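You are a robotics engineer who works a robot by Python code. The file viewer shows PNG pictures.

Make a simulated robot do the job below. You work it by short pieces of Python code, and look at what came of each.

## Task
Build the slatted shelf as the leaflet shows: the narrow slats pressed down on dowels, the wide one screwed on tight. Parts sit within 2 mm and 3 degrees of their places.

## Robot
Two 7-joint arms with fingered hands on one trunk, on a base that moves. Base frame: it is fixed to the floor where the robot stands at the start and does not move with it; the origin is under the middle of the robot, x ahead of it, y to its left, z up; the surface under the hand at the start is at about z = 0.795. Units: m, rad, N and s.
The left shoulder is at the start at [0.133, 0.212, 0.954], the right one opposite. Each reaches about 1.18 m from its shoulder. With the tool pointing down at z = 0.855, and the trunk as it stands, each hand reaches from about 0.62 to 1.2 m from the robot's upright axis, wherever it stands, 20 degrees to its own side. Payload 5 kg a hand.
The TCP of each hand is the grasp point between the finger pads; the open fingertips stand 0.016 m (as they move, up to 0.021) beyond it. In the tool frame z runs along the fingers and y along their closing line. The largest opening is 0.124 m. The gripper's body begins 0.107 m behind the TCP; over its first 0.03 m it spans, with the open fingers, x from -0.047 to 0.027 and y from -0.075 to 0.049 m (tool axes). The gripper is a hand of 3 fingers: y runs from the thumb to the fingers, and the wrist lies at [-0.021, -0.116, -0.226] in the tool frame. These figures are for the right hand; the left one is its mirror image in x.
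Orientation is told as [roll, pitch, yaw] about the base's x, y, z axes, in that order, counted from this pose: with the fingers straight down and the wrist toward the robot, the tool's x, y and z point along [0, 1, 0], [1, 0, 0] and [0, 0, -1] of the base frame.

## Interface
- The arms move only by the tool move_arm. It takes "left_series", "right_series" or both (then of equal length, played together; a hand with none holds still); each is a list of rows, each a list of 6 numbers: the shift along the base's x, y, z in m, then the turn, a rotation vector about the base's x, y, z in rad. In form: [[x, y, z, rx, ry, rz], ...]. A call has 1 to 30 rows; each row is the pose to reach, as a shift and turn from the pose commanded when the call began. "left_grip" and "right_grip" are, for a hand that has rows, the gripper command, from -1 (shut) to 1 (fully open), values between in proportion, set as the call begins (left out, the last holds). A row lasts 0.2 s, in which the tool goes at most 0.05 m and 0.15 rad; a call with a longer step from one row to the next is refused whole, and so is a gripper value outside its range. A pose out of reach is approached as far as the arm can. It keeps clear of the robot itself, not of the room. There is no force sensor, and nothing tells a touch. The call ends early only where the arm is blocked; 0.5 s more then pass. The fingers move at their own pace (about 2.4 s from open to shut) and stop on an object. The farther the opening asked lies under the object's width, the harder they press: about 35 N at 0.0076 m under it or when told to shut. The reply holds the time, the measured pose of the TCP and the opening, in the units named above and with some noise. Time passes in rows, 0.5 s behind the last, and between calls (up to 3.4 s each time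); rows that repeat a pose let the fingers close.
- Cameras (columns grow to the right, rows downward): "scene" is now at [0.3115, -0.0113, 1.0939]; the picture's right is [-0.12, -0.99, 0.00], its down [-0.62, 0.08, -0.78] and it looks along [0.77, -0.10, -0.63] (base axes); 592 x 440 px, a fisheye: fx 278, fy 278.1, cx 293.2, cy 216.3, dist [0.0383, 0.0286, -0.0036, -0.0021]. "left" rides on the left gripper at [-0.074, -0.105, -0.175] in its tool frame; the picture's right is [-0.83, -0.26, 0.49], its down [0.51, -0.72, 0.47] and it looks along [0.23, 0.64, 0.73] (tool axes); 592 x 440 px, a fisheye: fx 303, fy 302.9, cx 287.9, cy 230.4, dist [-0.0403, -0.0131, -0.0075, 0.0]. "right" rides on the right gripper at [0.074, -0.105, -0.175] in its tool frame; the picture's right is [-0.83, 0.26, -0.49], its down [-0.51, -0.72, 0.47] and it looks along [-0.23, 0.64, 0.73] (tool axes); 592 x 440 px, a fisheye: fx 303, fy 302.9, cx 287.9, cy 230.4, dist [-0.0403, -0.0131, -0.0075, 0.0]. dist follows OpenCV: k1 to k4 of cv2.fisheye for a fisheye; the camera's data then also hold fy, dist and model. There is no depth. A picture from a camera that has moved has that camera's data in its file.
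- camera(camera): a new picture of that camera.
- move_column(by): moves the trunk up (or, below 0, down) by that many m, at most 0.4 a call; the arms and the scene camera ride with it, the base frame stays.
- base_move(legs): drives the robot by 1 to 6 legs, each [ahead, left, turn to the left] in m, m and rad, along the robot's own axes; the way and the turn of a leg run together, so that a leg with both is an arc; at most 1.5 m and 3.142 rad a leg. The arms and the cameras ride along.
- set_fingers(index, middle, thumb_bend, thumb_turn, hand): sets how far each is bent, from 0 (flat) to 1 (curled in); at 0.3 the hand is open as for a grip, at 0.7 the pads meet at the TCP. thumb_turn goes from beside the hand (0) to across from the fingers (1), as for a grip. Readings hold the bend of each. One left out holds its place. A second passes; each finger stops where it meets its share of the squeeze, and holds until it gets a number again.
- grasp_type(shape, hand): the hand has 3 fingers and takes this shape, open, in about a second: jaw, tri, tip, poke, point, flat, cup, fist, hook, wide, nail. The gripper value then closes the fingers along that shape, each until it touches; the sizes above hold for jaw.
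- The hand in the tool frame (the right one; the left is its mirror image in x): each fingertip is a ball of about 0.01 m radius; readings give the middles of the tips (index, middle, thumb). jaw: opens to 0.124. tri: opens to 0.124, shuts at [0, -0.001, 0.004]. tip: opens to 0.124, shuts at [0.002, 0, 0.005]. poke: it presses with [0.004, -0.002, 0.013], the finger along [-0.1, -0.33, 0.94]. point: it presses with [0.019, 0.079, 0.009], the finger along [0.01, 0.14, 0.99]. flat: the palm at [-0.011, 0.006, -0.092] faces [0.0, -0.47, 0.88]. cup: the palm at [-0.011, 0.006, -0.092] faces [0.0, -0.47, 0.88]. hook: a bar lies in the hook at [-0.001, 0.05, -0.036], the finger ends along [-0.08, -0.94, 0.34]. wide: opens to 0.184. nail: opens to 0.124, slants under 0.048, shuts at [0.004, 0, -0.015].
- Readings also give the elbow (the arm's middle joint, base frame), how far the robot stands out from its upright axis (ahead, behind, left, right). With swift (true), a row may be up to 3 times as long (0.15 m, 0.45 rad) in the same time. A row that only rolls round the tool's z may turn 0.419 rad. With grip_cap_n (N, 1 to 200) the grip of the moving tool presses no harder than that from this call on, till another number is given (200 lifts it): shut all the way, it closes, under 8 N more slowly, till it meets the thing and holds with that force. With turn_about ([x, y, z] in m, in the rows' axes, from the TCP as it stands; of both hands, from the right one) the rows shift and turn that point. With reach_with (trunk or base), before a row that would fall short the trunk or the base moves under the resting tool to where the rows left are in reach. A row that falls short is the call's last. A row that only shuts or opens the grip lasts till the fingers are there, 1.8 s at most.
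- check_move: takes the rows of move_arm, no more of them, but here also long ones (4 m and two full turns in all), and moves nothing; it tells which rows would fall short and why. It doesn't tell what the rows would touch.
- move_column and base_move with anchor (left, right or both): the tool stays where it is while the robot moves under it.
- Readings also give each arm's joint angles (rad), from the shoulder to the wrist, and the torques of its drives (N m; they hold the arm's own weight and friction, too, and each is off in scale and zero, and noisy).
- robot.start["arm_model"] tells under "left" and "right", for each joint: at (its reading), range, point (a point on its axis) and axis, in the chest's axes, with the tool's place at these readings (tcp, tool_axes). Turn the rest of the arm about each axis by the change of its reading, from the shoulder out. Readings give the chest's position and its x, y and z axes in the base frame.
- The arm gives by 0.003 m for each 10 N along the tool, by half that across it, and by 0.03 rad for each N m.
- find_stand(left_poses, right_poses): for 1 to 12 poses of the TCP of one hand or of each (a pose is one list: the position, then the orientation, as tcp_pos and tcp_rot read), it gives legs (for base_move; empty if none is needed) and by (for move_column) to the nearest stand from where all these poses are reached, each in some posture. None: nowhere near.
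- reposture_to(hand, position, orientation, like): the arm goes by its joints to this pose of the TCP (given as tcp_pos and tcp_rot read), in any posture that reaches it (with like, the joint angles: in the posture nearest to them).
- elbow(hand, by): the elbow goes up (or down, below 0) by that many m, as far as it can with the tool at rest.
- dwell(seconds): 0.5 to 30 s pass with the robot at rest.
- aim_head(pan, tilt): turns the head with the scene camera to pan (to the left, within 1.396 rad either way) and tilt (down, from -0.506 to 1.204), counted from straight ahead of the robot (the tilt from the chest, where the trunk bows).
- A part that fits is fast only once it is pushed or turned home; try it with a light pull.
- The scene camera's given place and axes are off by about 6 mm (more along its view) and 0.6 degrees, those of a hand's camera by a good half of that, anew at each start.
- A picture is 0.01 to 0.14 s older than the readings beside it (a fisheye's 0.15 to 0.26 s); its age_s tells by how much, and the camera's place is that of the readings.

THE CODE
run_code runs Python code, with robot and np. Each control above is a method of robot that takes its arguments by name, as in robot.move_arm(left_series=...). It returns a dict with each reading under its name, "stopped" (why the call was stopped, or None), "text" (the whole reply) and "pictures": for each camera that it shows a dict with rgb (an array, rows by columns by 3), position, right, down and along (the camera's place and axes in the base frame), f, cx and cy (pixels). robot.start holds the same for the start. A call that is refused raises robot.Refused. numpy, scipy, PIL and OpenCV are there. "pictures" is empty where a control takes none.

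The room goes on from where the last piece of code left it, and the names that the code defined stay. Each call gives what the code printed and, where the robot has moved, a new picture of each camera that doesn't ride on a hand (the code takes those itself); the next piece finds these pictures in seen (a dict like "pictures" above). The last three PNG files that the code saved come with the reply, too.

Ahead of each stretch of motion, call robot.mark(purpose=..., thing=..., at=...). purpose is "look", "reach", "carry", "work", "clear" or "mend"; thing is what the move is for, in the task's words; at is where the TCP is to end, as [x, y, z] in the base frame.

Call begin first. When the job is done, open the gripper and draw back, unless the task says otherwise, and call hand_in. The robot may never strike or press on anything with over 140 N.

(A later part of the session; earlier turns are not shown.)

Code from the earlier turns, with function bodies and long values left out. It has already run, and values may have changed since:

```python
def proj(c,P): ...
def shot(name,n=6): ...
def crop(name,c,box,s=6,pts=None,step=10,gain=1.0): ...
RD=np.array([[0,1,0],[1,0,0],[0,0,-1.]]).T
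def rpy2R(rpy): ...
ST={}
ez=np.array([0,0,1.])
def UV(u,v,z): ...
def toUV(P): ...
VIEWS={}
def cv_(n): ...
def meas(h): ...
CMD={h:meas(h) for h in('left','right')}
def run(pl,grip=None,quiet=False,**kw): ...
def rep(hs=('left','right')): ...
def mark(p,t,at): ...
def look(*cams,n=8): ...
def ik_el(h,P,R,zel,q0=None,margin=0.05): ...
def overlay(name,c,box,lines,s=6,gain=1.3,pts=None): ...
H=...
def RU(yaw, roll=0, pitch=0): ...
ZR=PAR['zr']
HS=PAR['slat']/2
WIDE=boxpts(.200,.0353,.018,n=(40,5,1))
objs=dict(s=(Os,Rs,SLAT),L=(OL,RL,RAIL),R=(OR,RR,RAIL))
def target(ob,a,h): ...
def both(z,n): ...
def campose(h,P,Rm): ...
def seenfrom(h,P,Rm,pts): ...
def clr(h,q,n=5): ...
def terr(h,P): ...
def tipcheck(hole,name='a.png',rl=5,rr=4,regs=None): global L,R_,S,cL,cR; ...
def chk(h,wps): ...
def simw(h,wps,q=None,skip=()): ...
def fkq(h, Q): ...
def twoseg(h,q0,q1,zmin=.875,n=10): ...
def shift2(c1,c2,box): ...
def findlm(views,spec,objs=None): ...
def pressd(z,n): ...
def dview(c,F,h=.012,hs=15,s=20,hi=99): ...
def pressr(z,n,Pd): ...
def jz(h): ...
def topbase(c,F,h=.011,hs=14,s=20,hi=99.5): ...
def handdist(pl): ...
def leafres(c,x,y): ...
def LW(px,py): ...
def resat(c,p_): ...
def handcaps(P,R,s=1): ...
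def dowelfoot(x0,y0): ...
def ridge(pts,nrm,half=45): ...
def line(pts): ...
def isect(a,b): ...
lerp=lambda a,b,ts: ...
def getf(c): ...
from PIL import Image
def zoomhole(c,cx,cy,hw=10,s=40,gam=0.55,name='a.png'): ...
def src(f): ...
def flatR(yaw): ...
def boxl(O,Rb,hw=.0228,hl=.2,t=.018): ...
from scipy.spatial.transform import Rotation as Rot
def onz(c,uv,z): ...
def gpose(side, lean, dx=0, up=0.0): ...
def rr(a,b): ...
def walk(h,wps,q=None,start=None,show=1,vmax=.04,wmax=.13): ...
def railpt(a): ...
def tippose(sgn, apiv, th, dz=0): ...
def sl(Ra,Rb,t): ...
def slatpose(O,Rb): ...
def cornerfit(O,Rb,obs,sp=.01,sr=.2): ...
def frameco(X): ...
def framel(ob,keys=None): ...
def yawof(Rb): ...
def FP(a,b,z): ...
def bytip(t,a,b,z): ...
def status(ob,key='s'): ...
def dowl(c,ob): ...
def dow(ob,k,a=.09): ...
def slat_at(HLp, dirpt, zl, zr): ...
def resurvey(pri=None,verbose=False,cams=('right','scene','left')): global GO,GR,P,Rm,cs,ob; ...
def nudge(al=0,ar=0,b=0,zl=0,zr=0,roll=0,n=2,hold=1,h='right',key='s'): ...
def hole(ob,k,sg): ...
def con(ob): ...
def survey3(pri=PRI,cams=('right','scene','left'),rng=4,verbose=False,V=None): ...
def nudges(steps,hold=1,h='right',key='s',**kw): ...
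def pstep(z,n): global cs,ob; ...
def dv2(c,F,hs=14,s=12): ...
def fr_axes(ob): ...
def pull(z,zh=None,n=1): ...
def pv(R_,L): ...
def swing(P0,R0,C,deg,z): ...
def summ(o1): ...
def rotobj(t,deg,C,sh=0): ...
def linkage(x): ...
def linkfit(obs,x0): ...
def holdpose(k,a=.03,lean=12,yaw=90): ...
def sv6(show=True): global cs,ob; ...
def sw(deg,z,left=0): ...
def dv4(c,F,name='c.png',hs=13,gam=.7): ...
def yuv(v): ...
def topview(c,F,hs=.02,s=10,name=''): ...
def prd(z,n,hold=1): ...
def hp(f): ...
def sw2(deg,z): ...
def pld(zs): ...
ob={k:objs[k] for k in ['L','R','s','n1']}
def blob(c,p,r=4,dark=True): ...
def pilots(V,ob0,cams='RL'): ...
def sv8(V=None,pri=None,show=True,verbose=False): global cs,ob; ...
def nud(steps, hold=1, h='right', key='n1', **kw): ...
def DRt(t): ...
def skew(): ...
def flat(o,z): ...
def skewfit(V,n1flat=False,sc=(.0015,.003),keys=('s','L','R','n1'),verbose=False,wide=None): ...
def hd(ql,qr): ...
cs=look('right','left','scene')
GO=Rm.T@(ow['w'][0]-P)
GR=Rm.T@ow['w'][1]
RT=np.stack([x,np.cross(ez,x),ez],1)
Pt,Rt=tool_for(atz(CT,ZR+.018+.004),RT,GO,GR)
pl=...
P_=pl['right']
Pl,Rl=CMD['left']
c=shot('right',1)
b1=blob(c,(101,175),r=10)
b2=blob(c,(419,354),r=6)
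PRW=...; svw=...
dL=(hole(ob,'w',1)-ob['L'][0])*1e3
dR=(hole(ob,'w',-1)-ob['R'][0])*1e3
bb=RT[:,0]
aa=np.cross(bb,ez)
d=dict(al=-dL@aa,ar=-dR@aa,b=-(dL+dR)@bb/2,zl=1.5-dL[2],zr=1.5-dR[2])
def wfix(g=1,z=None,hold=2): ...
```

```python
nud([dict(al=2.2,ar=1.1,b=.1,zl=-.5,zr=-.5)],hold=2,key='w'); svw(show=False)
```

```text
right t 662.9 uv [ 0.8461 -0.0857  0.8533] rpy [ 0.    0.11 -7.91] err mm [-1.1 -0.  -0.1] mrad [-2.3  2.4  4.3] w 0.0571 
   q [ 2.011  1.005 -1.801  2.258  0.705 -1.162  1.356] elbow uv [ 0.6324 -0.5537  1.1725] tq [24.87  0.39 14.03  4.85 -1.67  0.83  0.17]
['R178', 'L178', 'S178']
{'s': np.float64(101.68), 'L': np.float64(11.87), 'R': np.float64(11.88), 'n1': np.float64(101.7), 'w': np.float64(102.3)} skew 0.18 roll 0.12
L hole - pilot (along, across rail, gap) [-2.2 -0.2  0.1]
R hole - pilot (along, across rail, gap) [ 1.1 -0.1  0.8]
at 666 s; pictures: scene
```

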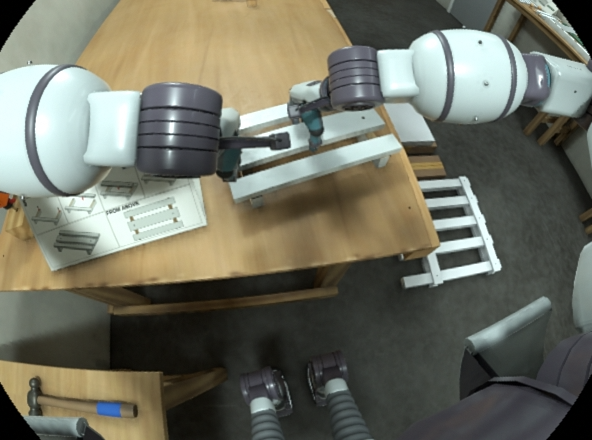

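```python
nud([dict(al=.4,ar=-.4,zl=1.6,zr=.6)],hold=2,key='w'); svw(show=False)
```

```text
right t 668.2 uv [ 0.8487 -0.0857  0.8537] rpy [ 0.4   0.06 -8.48] err mm [ 1.5  0.  -0.8] mrad [ 1.6  2.3 -3.1] w 0.0571 
   q [ 2.007  1.009 -1.798  2.258  0.703 -1.161  1.365] elbow uv [ 0.6303 -0.5538  1.175 ] tq [23.71  1.48 13.26  4.71 -1.67  0.98  0.19]
['R179', 'L179', 'S179']
{'s': np.float64(101.72), 'L': np.float64(11.89), 'R': np.float64(11.9), 'n1': np.float64(101.73), 'w': np.float64(99.89)} skew 0.17 roll -1.18
L hole - pilot (along, across rail, gap) [ 6.8  9.3 -4.7]
R hole - pilot (along, across rail, gap) [-3.1  9.7  6.4]
at 671 s; pictures: scene
```

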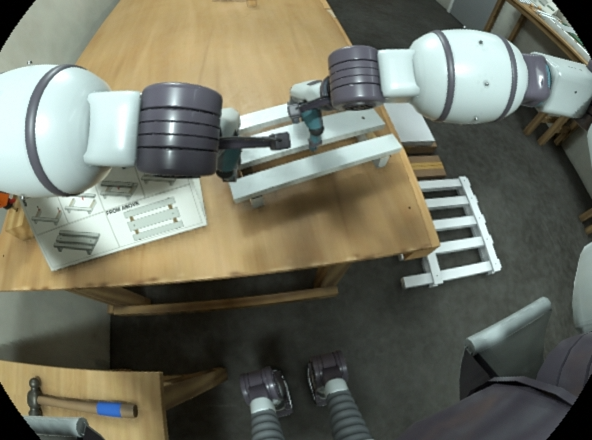

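```python
def wreset():
    P,Rm=meas('right'); objs['w']=(P+Rm@GO,Rm@GR,WIDE)
wreset(); svw([VIEWS[k+'179'] for k in 'RLS'],show=False); svw([VIEWS[k+'179'] for k in 'RLS'],show=False); svw()
```

```text
{'s': np.float64(101.72), 'L': np.float64(11.88), 'R': np.float64(11.9), 'n1': np.float64(101.73), 'w': np.float64(99.94)} skew 0.17 roll -1.23
L hole - pilot (along, across rail, gap) [ 6.8  8.6 -4.5]
R hole - pilot (along, across rail, gap) [-2.8  9.   6.1]
{'s': np.float64(101.71), 'L': np.float64(11.87), 'R': np.float64(11.88), 'n1': np.float64(101.72), 'w': np.float64(99.64)} skew 0.16 roll -1.36
L hole - pilot (along, across rail, gap) [ 7.5 12.  -5.7]
R hole - pilot (along, across rail, gap) [-3.7 12.6  8. ]
['R180', 'L180', 'S180']
{'s': np.float64(101.7), 'L': np.float64(11.89), 'R': np.float64(11.9), 'n1': np.float64(101.72), 'w': np.float64(101.57)} skew 0.18 roll -0.06
L hole - pilot (along, across rail, gap) [1.1 0.8 2.4]
R hole - pilot (along, across rail, gap) [0.3 0.8 0.5]
at 675 s; pictures: a.png, b.png
```

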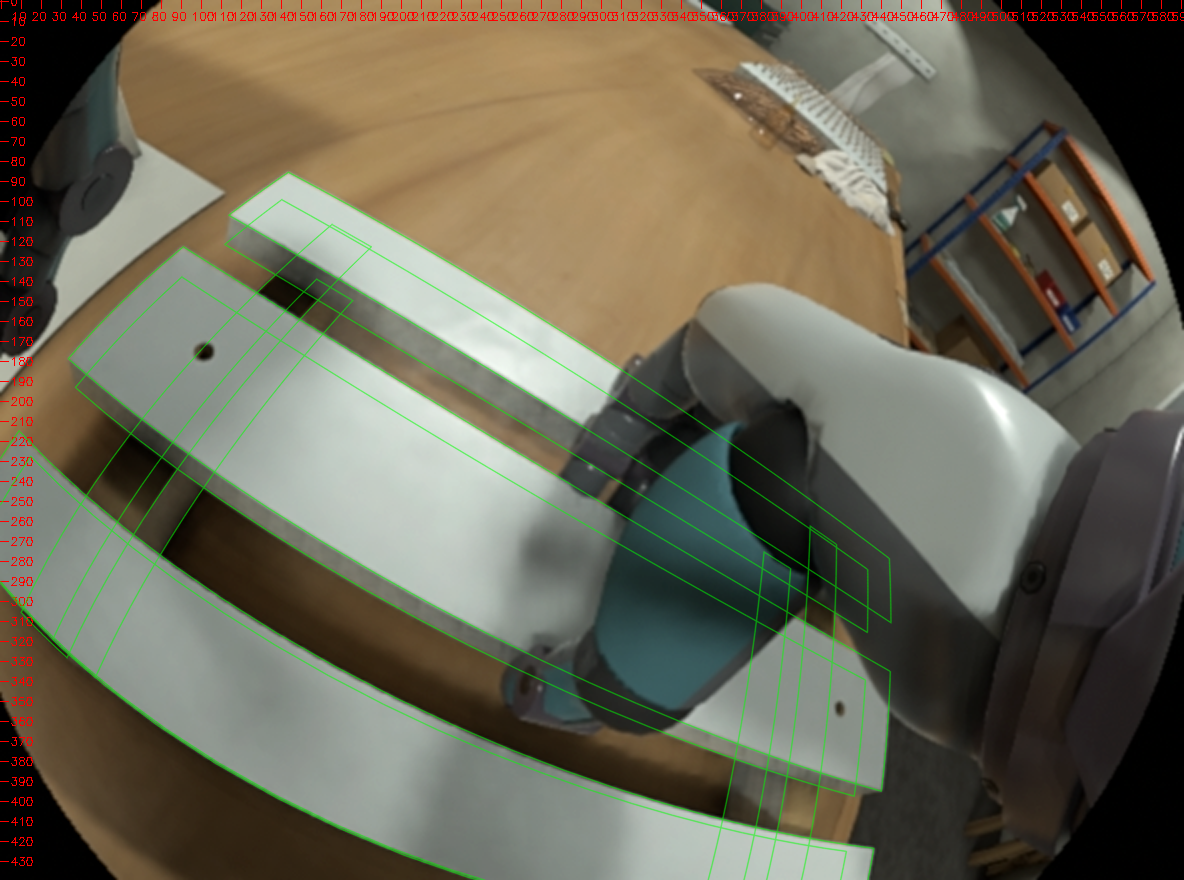

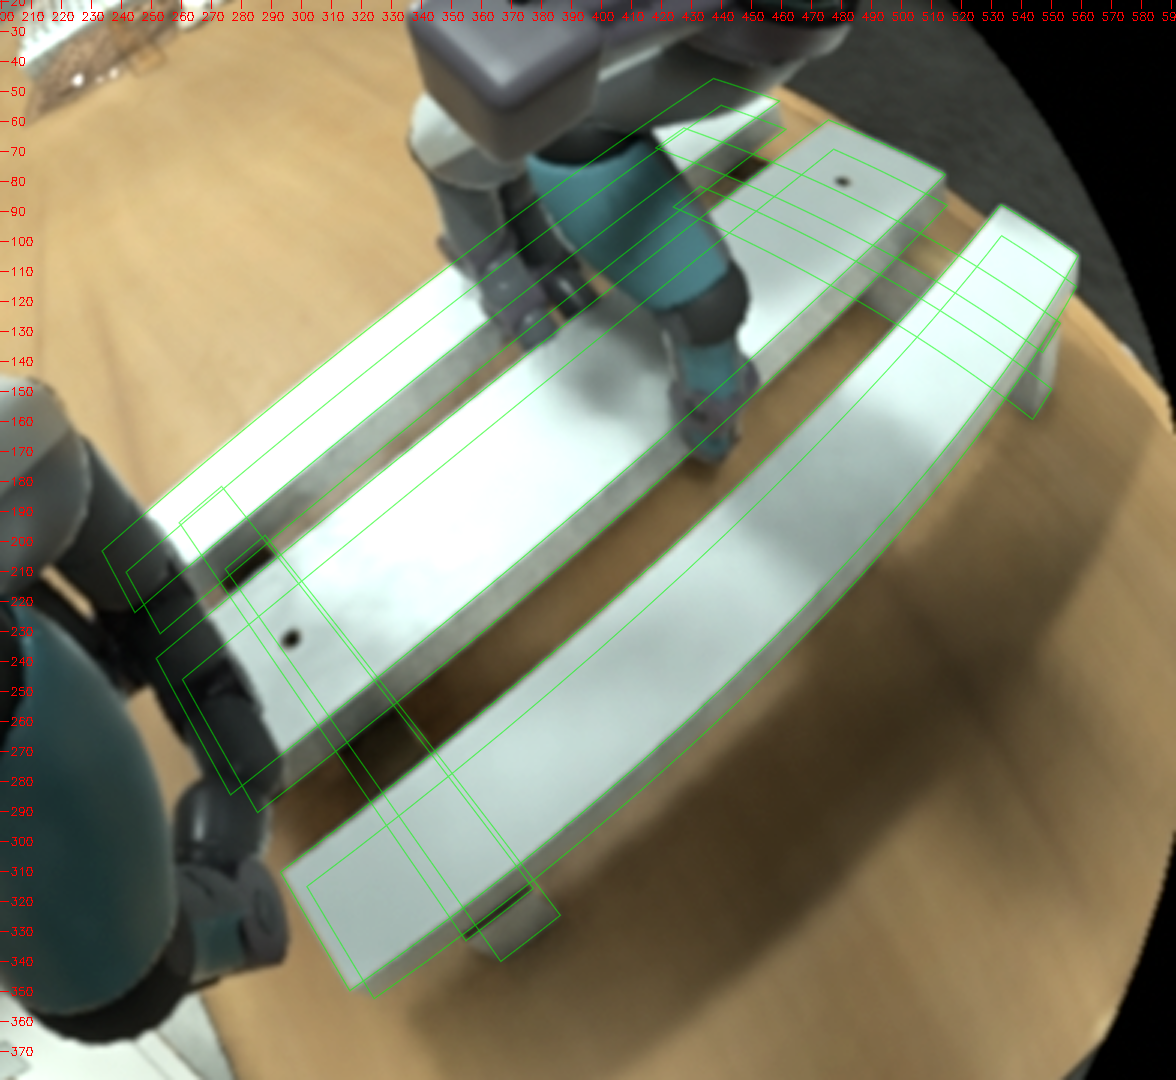

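```python
svw([VIEWS[k+'180'] for k in 'RLS'],show=False)
dL=(hole(ob,'w',1)-ob['L'][0])*1e3; dR=(hole(ob,'w',-1)-ob['R'][0])*1e3
a_=-(dL+dR)@aa/2*.7; b_=-(dL+dR)@bb/2*.7
nud([dict(al=a_,ar=a_,b=b_,zl=-1.2,zr=-.3),dict(al=a_,ar=a_,b=b_,zl=-3.2,zr=-1.6)],hold=3,key='w')
objs['w']=flat(objs['w'],ZR+.018); svw(show=False)
```

```text
{'s': np.float64(101.71), 'L': np.float64(11.91), 'R': np.float64(11.92), 'n1': np.float64(101.72), 'w': np.float64(101.68)} skew 0.2 roll 0.10
L hole - pilot (along, across rail, gap) [0.6 0.2 2.9]
R hole - pilot (along, across rail, gap) [0.4 0.3 0.1]
right t 678.4 uv [ 0.8475 -0.0873  0.8512] rpy [ 0.   -0.11 -8.37] err mm [ 0.6 -1.4 -0.9] mrad [ 0.5 -1.1 -1.1] w 0.0571 
   q [ 2.037  1.005 -1.824  2.264  0.705 -1.164  1.374] elbow uv [ 0.6348 -0.5528  1.1788] tq [22.38 -0.17 12.77  4.91 -1.32  0.81  0.26]
['R181', 'L181', 'S181']
{'s': np.float64(101.69), 'L': np.float64(11.87), 'R': np.float64(11.88), 'n1': np.float64(101.71), 'w': np.float64(101.8)} skew 0.18 roll -0.21
L hole - pilot (along, across rail, gap) [-0.2 -5.5  0.1]
R hole - pilot (along, across rail, gap) [ 0.3 -5.4 -2.8]
at 681 s; pictures: scene
```

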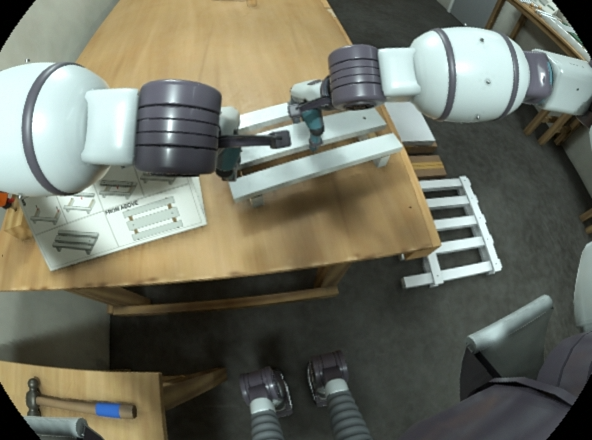

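```python
wreset(); objs['w']=flat(objs['w'],ZR+.018)
PRF=dict(PRW); PRF['w']=[.004,.004,0,0,0,.03]
svw(pri=PRF); rep()
V=[VIEWS[k+'182'] for k in 'RLS']
_=jfit2(V,{k:objs[k] for k in PRW},PRW,[],rng=4,its=4,sc=(.0015,.003),verbose=True,con=con)
```

```text
['R182', 'L182', 'S182']
{'s': np.float64(101.66), 'L': np.float64(11.85), 'R': np.float64(11.85), 'n1': np.float64(101.68), 'w': np.float64(101.2)} skew 0.18 roll 0.00
L hole - pilot (along, across rail, gap) [ 0.3 -0.9 -0. ]
R hole - pilot (along, across rail, gap) [-2.2 -0.8 -0. ]
left t 678.4 uv [0.7199 0.0693 0.9142] rpy [ -0.06   0.   -19.88] err mm [-0.1 -0.7 -0.8] mrad [-1.  -0.   2.1] w 0.0 
   q [ 2.142  0.654 -1.801  2.459  0.801 -1.538  1.789] elbow uv [0.6196 0.5246 1.2114] tq [44.58 -1.27 21.36  1.45 -1.33 -0.15  0.27]
right t 678.4 uv [ 0.8475 -0.0873  0.8512] rpy [ 0.   -0.11 -8.37] err mm [ 0.6 -1.4 -0.9] mrad [ 0.5 -1.1 -1.1] w 0.0571 
   q [ 2.037  1.005 -1.824  2.264  0.705 -1.164  1.374] elbow uv [ 0.6348 -0.5528  1.1788] tq [22.38 -0.17 12.77  4.91 -1.32  0.81  0.26]
[('R182', 's', 43, 0.18), ('R182', 'L', 8, 0.09), ('R182', 'R', 6, 0.11), ('R182', 'n1', 58, 0.26), ('R182', 'w', 60, 0.1), ('L182', 's', 30, 0.07), ('L182', 'L', 7, 0.07), ('L182', 'R', 10, 0.1), ('L182', 'n1', 84, 0.23), ('L182', 'w', 53, 0.07), ('S182', 's', 20, 0.07), ('S182', 'L', 6, 0.39), ('S182', 'R', 12, 0.11), ('S182', 'n1', 84, 0.06), ('S182', 'w', 33, 0.09)]
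lm []
cams [[1.7, -0.1, 0.6, 0.9, -2.8, 0.7], [-0.9, 0.6, -0.7, -0.2, -1.3, 1.2], [-0.5, 0.2, -0.7, 0.1, -0.9, 0.5]]
s sd [0.8  0.68 0.   0.   0.   1.88]
L sd [0.7  0.72 0.   0.   0.   2.8 ]
R sd [0.77 0.72 0.   0.   0.   2.87]
n1 sd [0.72 0.67 0.   0.   0.   1.78]
w sd [0.99 0.7  0.29 3.56 2.77 2.36]
at 685 s; pictures: a.png, b.png
```

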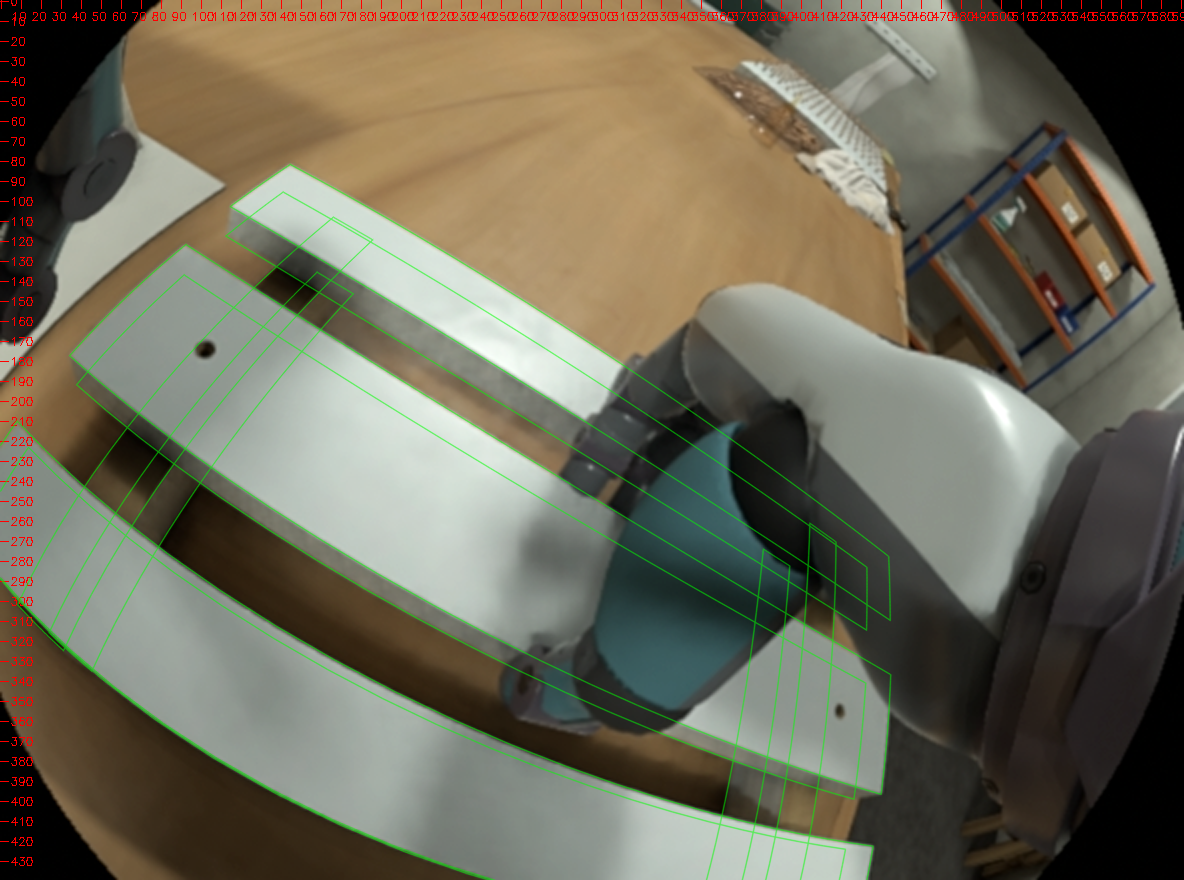

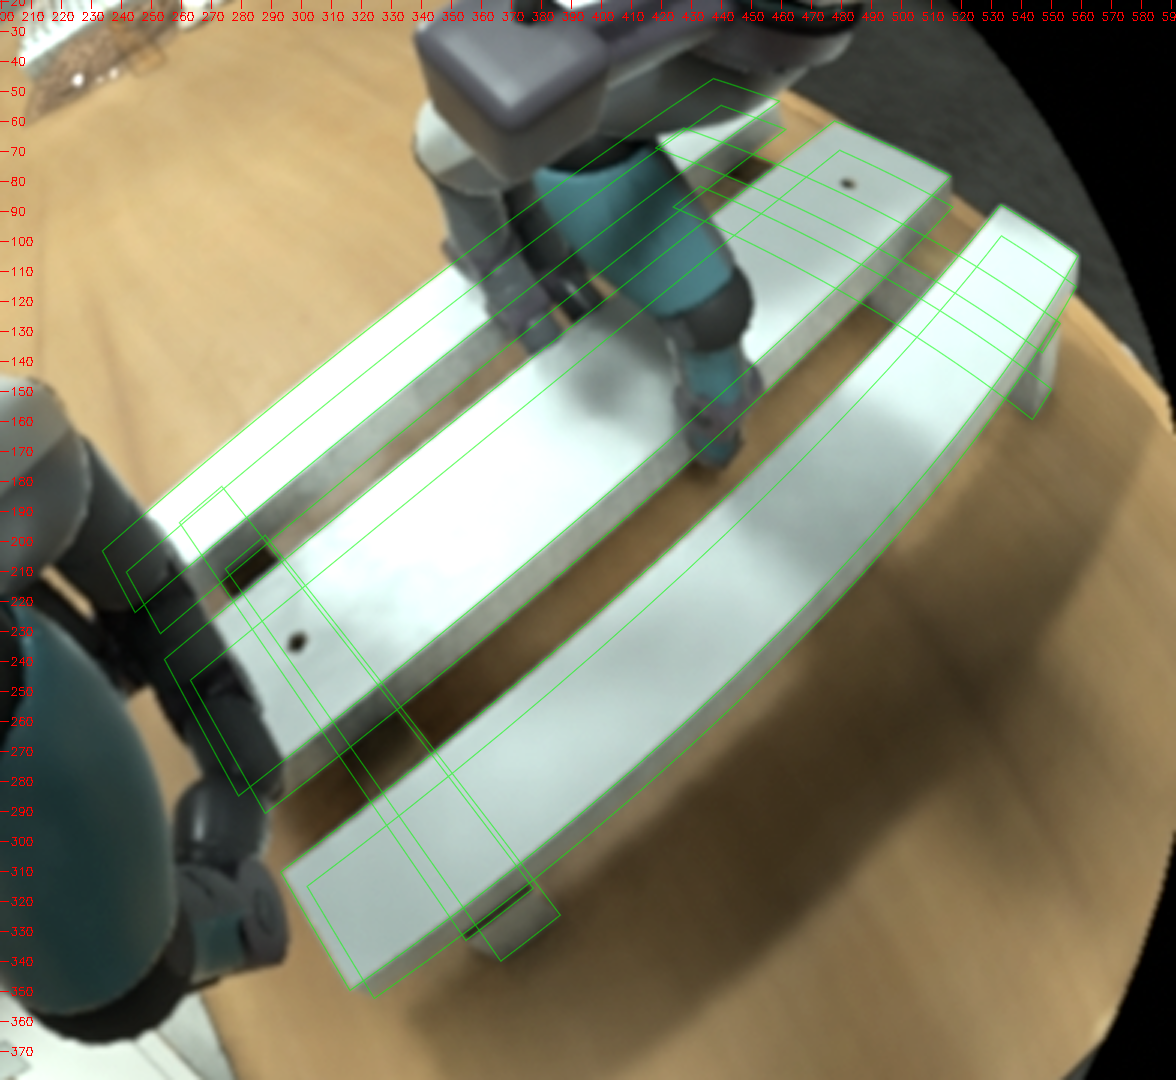

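```python
def holec(c,p,r=9):
    g=c['rgb'].astype(float)[:,:,2]; x0,y0=int(round(p[0])),int(round(p[1]))
    for _ in range(3):
        w=g[y0-r:y0+r+1,x0-r:x0+r+1]; yy,xx=np.mgrid[y0-r:y0+r+1,x0-r:x0+r+1]
        rim=np.zeros_like(w,bool); rim[[0,-1]]=True; rim[:,[0,-1]]=True
        A=np.stack([np.ones_like(w),xx-x0,yy-y0],-1); co=np.linalg.lstsq(A[rim],w[rim],rcond=None)[0]; t=1-w/(A@co)
        d=np.clip((t-.12)/(.5*t.max()-.12+1e-6),0,1)
        x,y=(d*xx).sum()/d.sum(),(d*yy).sum()/d.sum(); x0,y0=int(round(x)),int(round(y))
    return np.array([x,y])
def wlms(V,o,which={'right':(1,-1),'left':(1,-1),'scene':(-1,)}):
    lm=[]
    for i,c in enumerate(V):
        for sg in which.get(c['cam'],()):
            p=proj(c,(o['w'][0]+sg*HS*o['w'][1][:,0])[None])[0]
            lm.append((i,('w',(sg*HS,0,0)),holec(c,p,9 if c['cam']!='scene' else 4)))
    return lm
def wrep(o):
    s=''
    for k,sg in(('L',1),('R',-1)):
        d=(hole(o,'w',sg)-o[k][0])*1e3; dx=o[k][1][:,0]; s+=' %s %s'%(k,np.round([d@dx,d@np.cross(ez,dx),d[2]],1))
    return s+' skew %.2f'%(yawof(o['L'][1])-yawof(o['s'][1])+90)
def wfit(V,pri,lm=True,which=None,verbose=False,sc=(.0015,.003)):
    L_=(wlms(V,objs,which) if which else wlms(V,objs))*3 if lm else []
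    c2,o2=jfit2(V,{k:objs[k] for k in pri},pri,L_,rng=3,its=3,sc=sc,verbose=verbose,con=con); return c2,o2
for k in ('R','L','S','RL','RLS'):
    V=[VIEWS[x+'182'] for x in k]
    print(k,wrep(wfit(V,PRF)[1]),'|',wrep(wfit(V,PRF,lm=False)[1]))
c2,o2=wfit(V,PRW,verbose=True); print(wrep(o2))
```

```text
R  L [ 0.3 -0.6 -0. ] R [-2.1 -0.6 -0. ] skew 0.22 |  L [ 0.3 -0.8 -0. ] R [-2.  -0.7 -0. ] skew 0.22
L  L [ 0.4 -0.2 -0. ] R [-2.3 -0.2 -0. ] skew 0.09 |  L [ 0.4 -0.7 -0. ] R [-2.4 -0.7 -0. ] skew 0.09
S  L [ 0. -1. -0.] R [-2.5 -1.  -0. ] skew 0.18 |  L [ 0.1 -1.  -0. ] R [-2.6 -1.  -0. ] skew 0.18
RL  L [ 0.3 -0.6 -0. ] R [-2.2 -0.5 -0. ] skew 0.22 |  L [ 0.3 -0.8 -0. ] R [-2.2 -0.7 -0. ] skew 0.19
RLS  L [ 0.3 -0.6 -0. ] R [-2.2 -0.6 -0. ] skew 0.20 |  L [ 0.3 -0.8 -0. ] R [-2.2 -0.8 -0. ] skew 0.18
[('R182', 's', 43, 0.16), ('R182', 'L', 8, 0.09), ('R182', 'R', 6, 0.1), ('R182', 'n1', 58, 0.25), ('R182', 'w', 60, 0.11), ('L182', 's', 30, 0.08), ('L182', 'L', 7, 0.12), ('L182', 'R', 9, 0.16), ('L182', 'n1', 84, 0.23), ('L182', 'w', 52, 0.08), ('S182', 's', 20, 0.07), ('S182', 'L', 6, 0.4), ('S182', 'R', 12, 0.2), ('S182', 'n1', 84, 0.06), ('S182', 'w', 33, 0.1)]
lm [(('w', (np.float64(0.15469917173741937), 0, 0)), [0.0, -0.0]), (('w', (np.float64(-0.15469917173741937), 0, 0)), [-0.0, -0.0]), (('w', (np.float64(0.15469917173741937), 0, 0)), [0.0, 0.1]), (('w', (np.float64(-0.15469917173741937), 0, 0)), [0.1, -0.1]), (('w', (np.float64(-0.15469917173741937), 0, 0)), [-0.1, 0.0]), (('w', (np.float64(0.15469917173741937), 0, 0)), [0.0, -0.0]), (('w', (np.float64(-0.15469917173741937), 0, 0)), [-0.0, -0.0]), (('w', (np.float64(0.15469917173741937), 0, 0)), [0.0, 0.1]), (('w', (np.float64(-0.15469917173741937), 0, 0)), [0.1, -0.1]), (('w', (np.float64(-0.15469917173741937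), 0, 0)), [-0.1, 0.0]), (('w', (np.float64(0.15469917173741937), 0, 0)), [0.0, -0.0]), (('w', (np.float64(-0.15469917173741937), 0, 0)), [-0.0, -0.0]), (('w', (np.float64(0.15469917173741937), 0, 0)), [0.0, 0.1]), (('w', (np.float64(-0.15469917173741937), 0, 0)), [0.1, -0.1]), (('w', (np.float64(-0.15469917173741937), 0, 0)), [-0.1, 0.0])]
cams [[1.8, -0.1, 0.6, 0.9, -3.0, 1.0], [-0.9, 0.6, -0.7, 0.1, -1.0, 1.1], [-0.4, 0.1, -0.6, 0.0, -1.2, 0.4]]
s sd [0.79 0.68 0.   0.   0.   1.87]
L sd [0.7  0.72 0.   0.   0.   2.62]
R sd [0.77 0.72 0.   0.   0.   2.69]
n1 sd [0.72 0.67 0.   0.   0.   1.77]
w sd [0.72 0.68 0.2  3.06 1.91 2.03]
 L [ 0.5 -0.5 -0.2] R [-2.3 -0.5  0.1] skew 0.17
at 685 s; pictures: none, as the robot has not moved
```

```python
def wlook():
    global cs,ob
    V=look('right','left','scene'); cs,ob=wfit(V,PRF)
    for k in ob: objs[k]=ob[k]
    print('flat',wrep(ob),'\nfree',wrep(wfit(V,PRW)[1]))
for k in o2: objs[k]=o2[k]
objs['w']=flat(objs['w'],ZR+.018)
d=dict(al=-.2,ar=2.2,b=.8)
nud([dict(zr=1.5),dict(zr=1.5,**d),dict(zr=1.5,**d),dict(zr=-.3,zl=-.3,**d)],hold=3,key='w')
objs['w']=flat(objs['w'],ZR+.018); wlook()
```

```text
right t 688.8 uv [ 0.8463 -0.0856  0.8524] rpy [ 0.    0.11 -8.02] err mm [-1.4 -0.7  0.6] mrad [-0.4  2.8 -2.9] w 0.0571 
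   q [ 2.037  1.002 -1.822  2.262  0.709 -1.161  1.368] elbow uv [ 0.637  -0.5545  1.1793] tq [24.39  0.36 13.63  4.5  -1.63  0.75  0.32]
['R183', 'L183', 'S183']
flat  L [-2.1  0.5 -0. ] R [ 1.7  0.5 -0. ] skew 0.19 
free  L [-2.   0.6 -0.2] R [1.6 0.6 0.1] skew 0.15
at 691 s; pictures: scene
```

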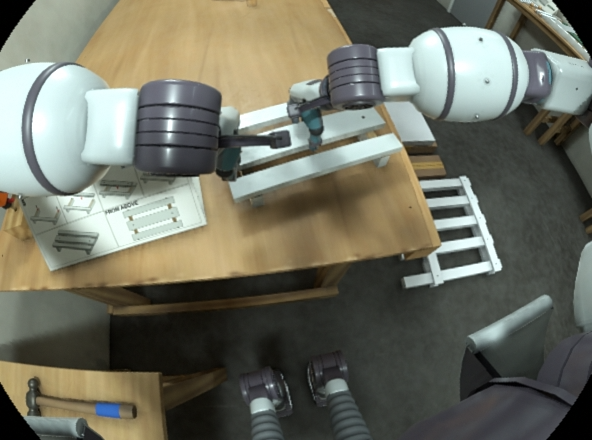

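```python
def werr():
    dL=(hole(ob,'w',1)-ob['L'][0])*1e3; dR=(hole(ob,'w',-1)-ob['R'][0])*1e3
    return dL@aa,dR@aa,(dL+dR)@bb/2
for it in range(3):
    eL,eR,eb=werr(); rot=(eR-eL)/2
    if abs(rot)<.45: break
    s=np.sign(rot)*min(abs(rot)*.5,.8)
    keep=objs['w']; nud([dict(al=s/2,ar=-s/2),dict(al=s,ar=-s)],hold=2,key='w',quiet=True); objs['w']=flat(objs['w'],ZR+.018); wlook(); rep(['right'])
```

```text
['R184', 'L184', 'S184']
flat  L [1.  1.5 0. ] R [-0.4  1.5 -0. ] skew 0.20 
free  L [ 1.2  1.6 -0.3] R [-0.6  1.7  0.3] skew 0.18
right t 694.2 uv [ 0.8471 -0.0851  0.8524] rpy [ 0.    0.11 -8.02] err mm [-0.6 -0.2  0.6] mrad [-0.4  2.8  2.3] w 0.0571 
   q [ 2.037  1.    -1.822  2.26   0.71  -1.162  1.368] elbow uv [ 0.6365 -0.5527  1.178 ] tq [24.43  0.16 13.74  4.12 -1.72  0.87  0.32]
['R185', 'L185', 'S185']
flat  L [-1.4 -0.2 -0. ] R [ 1.7 -0.2 -0. ] skew 0.16 
free  L [-1.4 -0.2 -0.2] R [ 1.7 -0.1 -0. ] skew 0.13
right t 699.6 uv [ 0.8466 -0.0852  0.8533] rpy [ 0.    0.11 -8.02] err mm [-1.1 -0.3  1.5] mrad [-0.4  2.8 -0. ] w 0.0571 
   q [ 2.037  1.002 -1.82   2.26   0.71  -1.161  1.367] elbow uv [ 0.6334 -0.5522  1.1792] tq [25.31 -0.65 13.4   4.14 -1.59  0.61  0.15]
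['R186', 'L186', 'S186']
flat  L [-0.4  1.2 -0. ] R [ 0.1  1.3 -0. ] skew 0.18 
free  L [-0.2  1.4 -0.3] R [0.  1.4 0.1] skew 0.15
right t 704.9 uv [ 0.8473 -0.0849  0.8526] rpy [ 0.    0.11 -8.02] err mm [-0.4  0.   0.8] mrad [-0.4  2.8  5.1] w 0.0571 
   q [ 2.035  1.    -1.82   2.26   0.709 -1.162  1.368] elbow uv [ 0.6378 -0.552   1.1772] tq [22.99 -0.44 12.71  4.44 -1.35  0.69  0.18]
at 708 s; pictures: scene
```

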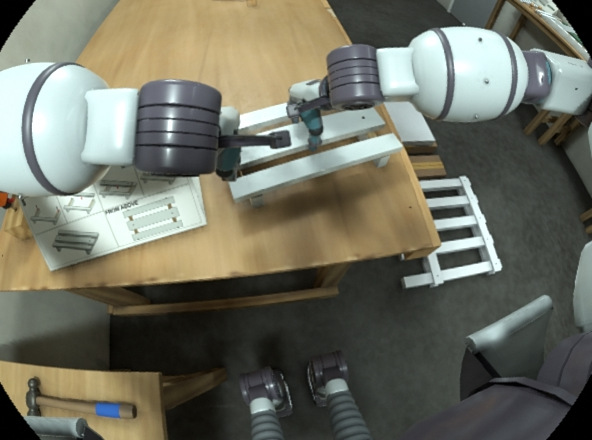

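```python
nud([dict(b=-.5),dict(b=-1.0)],hold=2,key='w',quiet=True); objs['w']=flat(objs['w'],ZR+.018); wlook(); rep(['right'])
```

```text
['R187', 'L187', 'S187']
flat  L [-0.5  0.2 -0. ] R [-0.4  0.2 -0. ] skew 0.19 
free  L [-0.3  0.4 -0.3] R [-0.5  0.4  0.2] skew 0.15
right t 710.5 uv [ 0.8466 -0.0855  0.853 ] rpy [ 0.    0.11 -8.02] err mm [-1.3  0.4  1.2] mrad [-0.4  2.8  5.1] w 0.0571 
   q [ 2.035  1.004 -1.82   2.262  0.709 -1.162  1.367] elbow uv [ 0.6344 -0.5538  1.1768] tq [25.21 -0.68 13.07  3.26 -1.48  0.78  0.17]
at 713 s; pictures: scene
```

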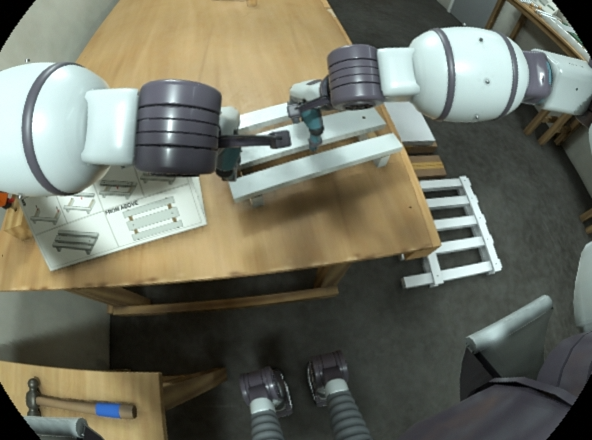

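```python
print({k:np.round(toUV(v),4) for k,v in H.items()})
ims=[]
for nm in ('L74','L75','L76','L77','L83','L84','L85'):
    if nm not in VIEWS: continue
    c=cv_(nm); p=proj(c,np.array([H['E'],H['F']])); m=p.mean(0).round().astype(int); print(nm,np.round(p,1).tolist(),np.round(toUV(np.array(c['position'])),3))
    ims.append(crop(None,c,(m[0]-35,m[1]-35,m[0]+35,m[1]+35),6,pts=p,gain=1.4))
while len(ims)<8: ims.append(np.zeros_like(ims[0]))
Image.fromarray(np.vstack([np.hstack(ims[:4]),np.hstack(ims[4:8])])).save('a.png')
for P_,y in [((.95,-.05,.89),60),((.94,-.065,.89),60),((.94,-.065,.89),45),((1.02,-.35,.89),60),((.98,-.25,.89),90),((.98,-.25,.89),75)]:
    q,e=ik_el('right',UV(*P_),RU(y),1.19); print(P_,y,np.round(q,2),round(e*1e3,1))
```

```text
{'A': array([0.9343, 0.717 , 0.8445]), 'B': array([0.9349, 0.6838, 0.8445]), 'C': array([0.9334, 0.6554, 0.8445]), 'D': array([0.9642, 0.7153, 0.8445]), 'E': array([0.9642, 0.6864, 0.839 ]), 'F': array([0.9638, 0.6563, 0.839 ])}
L74 [[319.3, 268.4], [349.7, 287.5]] [0.944 0.563 1.028]
L75 [[311.9, 256.1], [343.4, 275.4]] [0.94  0.561 1.014]
L76 [[305.2, 248.9], [337.9, 268.5]] [0.94  0.562 1.001]
L77 [[328.3, 270.5], [357.4, 288.6]] [0.94  0.562 1.042]
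L83 [[312.5, 241.6], [330.1, 270.3]] [0.986 0.545 1.022]
L84 [[300.8, 229.2], [318.9, 259.1]] [0.986 0.546 1.003]
L85 [[323.2, 252.1], [340.2, 279.6]] [0.986 0.546 1.041]
(0.95, -0.05, 0.89) 60 [ 2.07  0.92 -1.73  1.84  1.5  -0.76  0.01] 0.0
(0.94, -0.065, 0.89) 60 [ 2.07  0.95 -1.73  1.88  1.5  -0.76  0.  ] 0.0
(0.94, -0.065, 0.89) 45 [ 2.07  0.96 -1.73  1.95  1.22 -0.81  0.46] 0.0
(1.02, -0.35, 0.89) 60 [ 2.06  1.18 -1.71  1.48  2.04 -0.91 -0.82] 0.0
(0.98, -0.25, 0.89) 90 [ 2.07  1.06 -1.72  1.51  2.17 -1.1  -1.2 ] 0.0
(0.98, -0.25, 0.89) 75 [ 2.06  1.12 -1.71  1.61  2.05 -0.94 -0.9 ] 0.0
at 713 s; pictures: a.png
```

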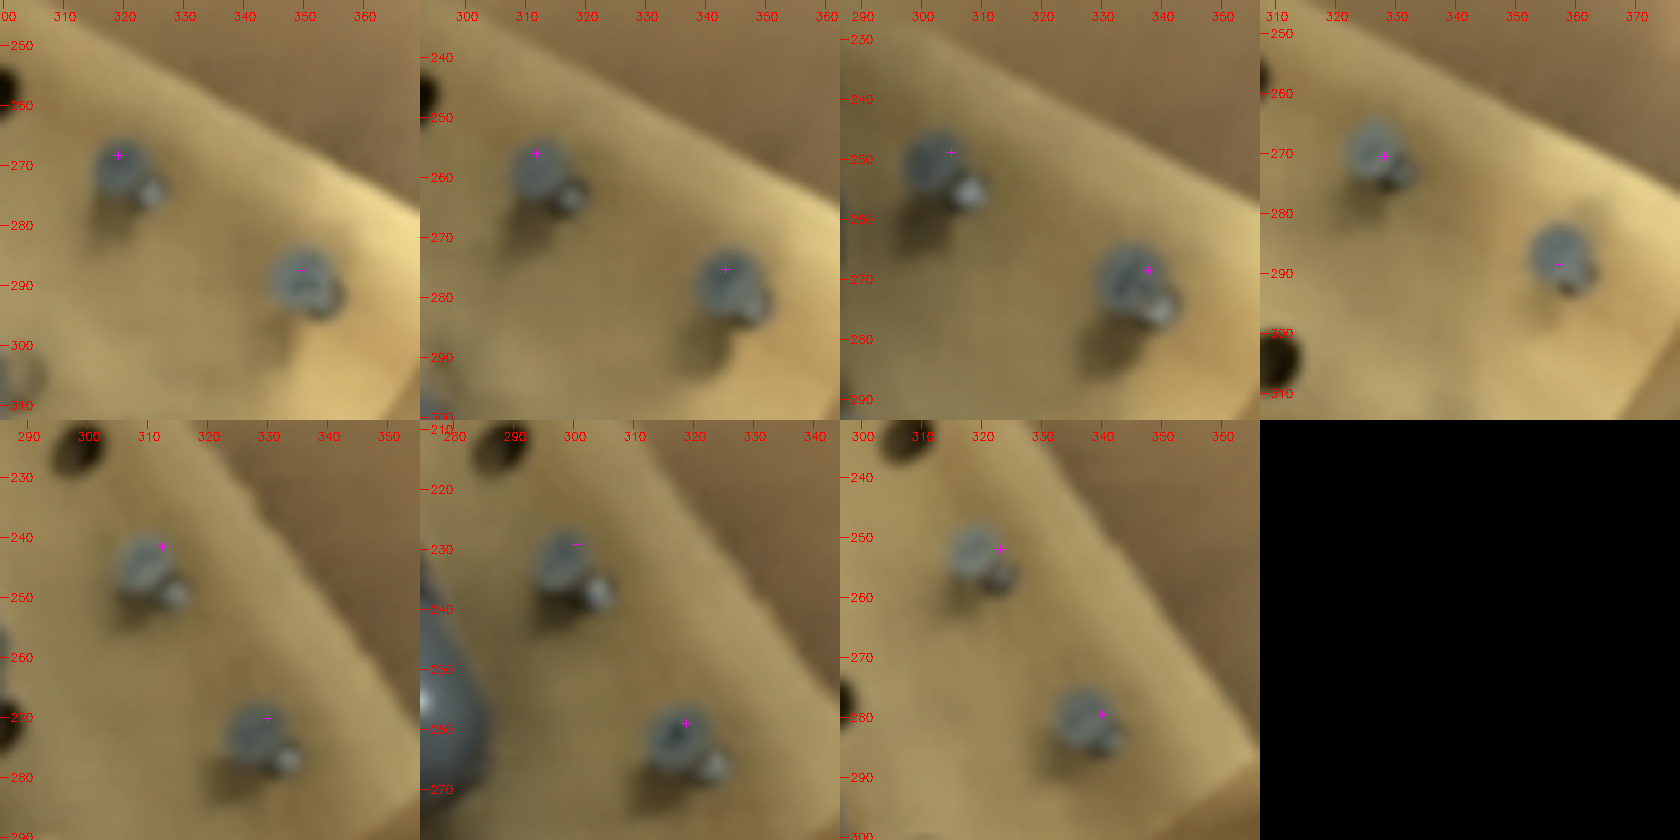

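```python
res=[]
for k,c in VIEWS.items():
    if k[0]!='R' or 'st' not in c: continue
    st=c['st']; 
    try:
        P=np.array(st['left_tcp_pos']); ft=np.array(st['left_fingertips'])
        if ft[0,2]>-.005: continue
        p=proj(c,P[None])[0]; d=np.linalg.norm(P-np.array(c['position']))
        if d<.36 and 30<p[0]<560 and 30<p[1]<410: res.append((k,round(d,2),st['left_width'],np.round(toUV(P),3).tolist(),p.round().tolist()))
    except Exception as e: pass
for r_ in res: print(r_)
```

```text
('R46', np.float64(0.35), 0.0003, [0.752, 0.068, 0.896], [216.0, 64.0])
('R78', np.float64(0.32), 0.0017, [0.944, -0.245, 0.855], [239.0, 125.0])
('R79', np.float64(0.32), 0.0017, [0.944, -0.245, 0.855], [239.0, 125.0])
('R80', np.float64(0.32), 0.0017, [0.941, -0.244, 0.849], [236.0, 127.0])
('R81', np.float64(0.33), 0.0015, [0.944, -0.245, 0.839], [233.0, 135.0])
('R86', np.float64(0.3), 0.0016, [0.932, 0.064, 0.85], [79.0, 135.0])
('R87', np.float64(0.31), 0.0016, [0.931, 0.067, 0.846], [79.0, 136.0])
('R88', np.float64(0.31), 0.0027, [0.932, 0.066, 0.84], [80.0, 141.0])
('R89', np.float64(0.31), 0.0035, [0.932, 0.067, 0.838], [81.0, 142.0])
('R90', np.float64(0.31), 0.0032, [0.932, 0.066, 0.837], [81.0, 144.0])
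('R91', np.float64(0.31), 0.0016, [0.931, 0.065, 0.844], [80.0, 138.0])
('R92', np.float64(0.29), 0.0177, [0.932, 0.067, 0.864], [81.0, 121.0])
('R93', np.float64(0.3), 0.0, [0.932, 0.065, 0.851], [81.0, 134.0])
('R94', np.float64(0.31), 0.0, [0.931, 0.065, 0.84], [81.0, 143.0])
('R95', np.float64(0.31), 0.0, [0.932, 0.066, 0.836], [83.0, 145.0])
('R96', np.float64(0.32), 0.0015, [0.931, 0.067, 0.835], [83.0, 146.0])
('R97', np.float64(0.27), 0.0, [0.931, 0.066, 0.901], [81.0, 92.0])
('R153', np.float64(0.34), 0.006, [0.757, 0.067, 0.849], [428.0, 287.0])
('R154', np.float64(0.33), 0.0, [0.755, 0.086, 0.895], [471.0, 278.0])
('R155', np.float64(0.33), 0.0, [0.755, 0.086, 0.895], [471.0, 278.0])
('R156', np.float64(0.32), 0.0, [0.755, 0.085, 0.907], [478.0, 357.0])
('R157', np.float64(0.32), 0.0, [0.755, 0.085, 0.907], [478.0, 357.0])
('R158', np.float64(0.32), 0.0, [0.755, 0.085, 0.907], [478.0, 357.0])
('R159', np.float64(0.32), 0.0, [0.755, 0.086, 0.907], [476.0, 357.0])
('R160', np.float64(0.31), 0.0, [0.755, 0.085, 0.907], [472.0, 356.0])
('R161', np.float64(0.3), 0.0, [0.755, 0.085, 0.907], [477.0, 355.0])
('R162', np.float64(0.29), 0.0, [0.755, 0.086, 0.907], [480.0, 391.0])
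('R163', np.float64(0.3), 0.0, [0.754, 0.086, 0.907], [479.0, 391.0])
at 713 s; pictures: none, as the robot has not moved
```

```python
ims=[]
for k in ('R78','R86','R92','R97','L78','L86'):
    c=cv_(k); st=VIEWS[k]['st']; P=np.array(st['left_tcp_pos']); Rm=rpy2R(st['left_tcp_rot']) if 'rpy2R' in globals() else None
    if Rm is None:
        Rm=Rot.from_euler('xyz',st['left_tcp_rot']).as_matrix()@RD
    pts=np.vstack([P,P+np.array(st['left_fingertips'])[[0,2]]@Rm.T]); p=proj(c,pts); m=p[0].round().astype(int)
    print(k,st['left_fingertips'],st['left_width'])
    ims.append(crop(None,c,(m[0]-40,m[1]-48,m[0]+40,m[1]+32),7,pts=p,gain=1.6))
Image.fromarray(np.vstack([np.hstack(ims[:3]),np.hstack(ims[3:6])])).save('a.png')
```

```text
R78 [[-0.0062, 0.0096, -0.0132], [0.0128, -0.0028, -0.071], [-0.002, -0.0126, -0.0171]] 0.0017
R86 [[-0.0067, 0.0089, -0.0135], [0.0113, -0.0028, -0.0703], [-0.003, -0.0147, -0.016]] 0.0016
R92 [[-0.0044, 0.0186, -0.0146], [0.0116, -0.0041, -0.0574], [-0.003, -0.0186, -0.0174]] 0.0177
R97 [[-0.0099, 0.0058, -0.0149], [0.0123, -0.0024, -0.0688], [-0.0019, -0.0073, -0.0171]] 0.0
L78 [[-0.0062, 0.0096, -0.0132], [0.0128, -0.0028, -0.071], [-0.002, -0.0126, -0.0171]] 0.0017
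L86 [[-0.0067, 0.0089, -0.0135], [0.0113, -0.0028, -0.0703], [-0.003, -0.0147, -0.016]] 0.0016
at 713 s; pictures: a.png
```

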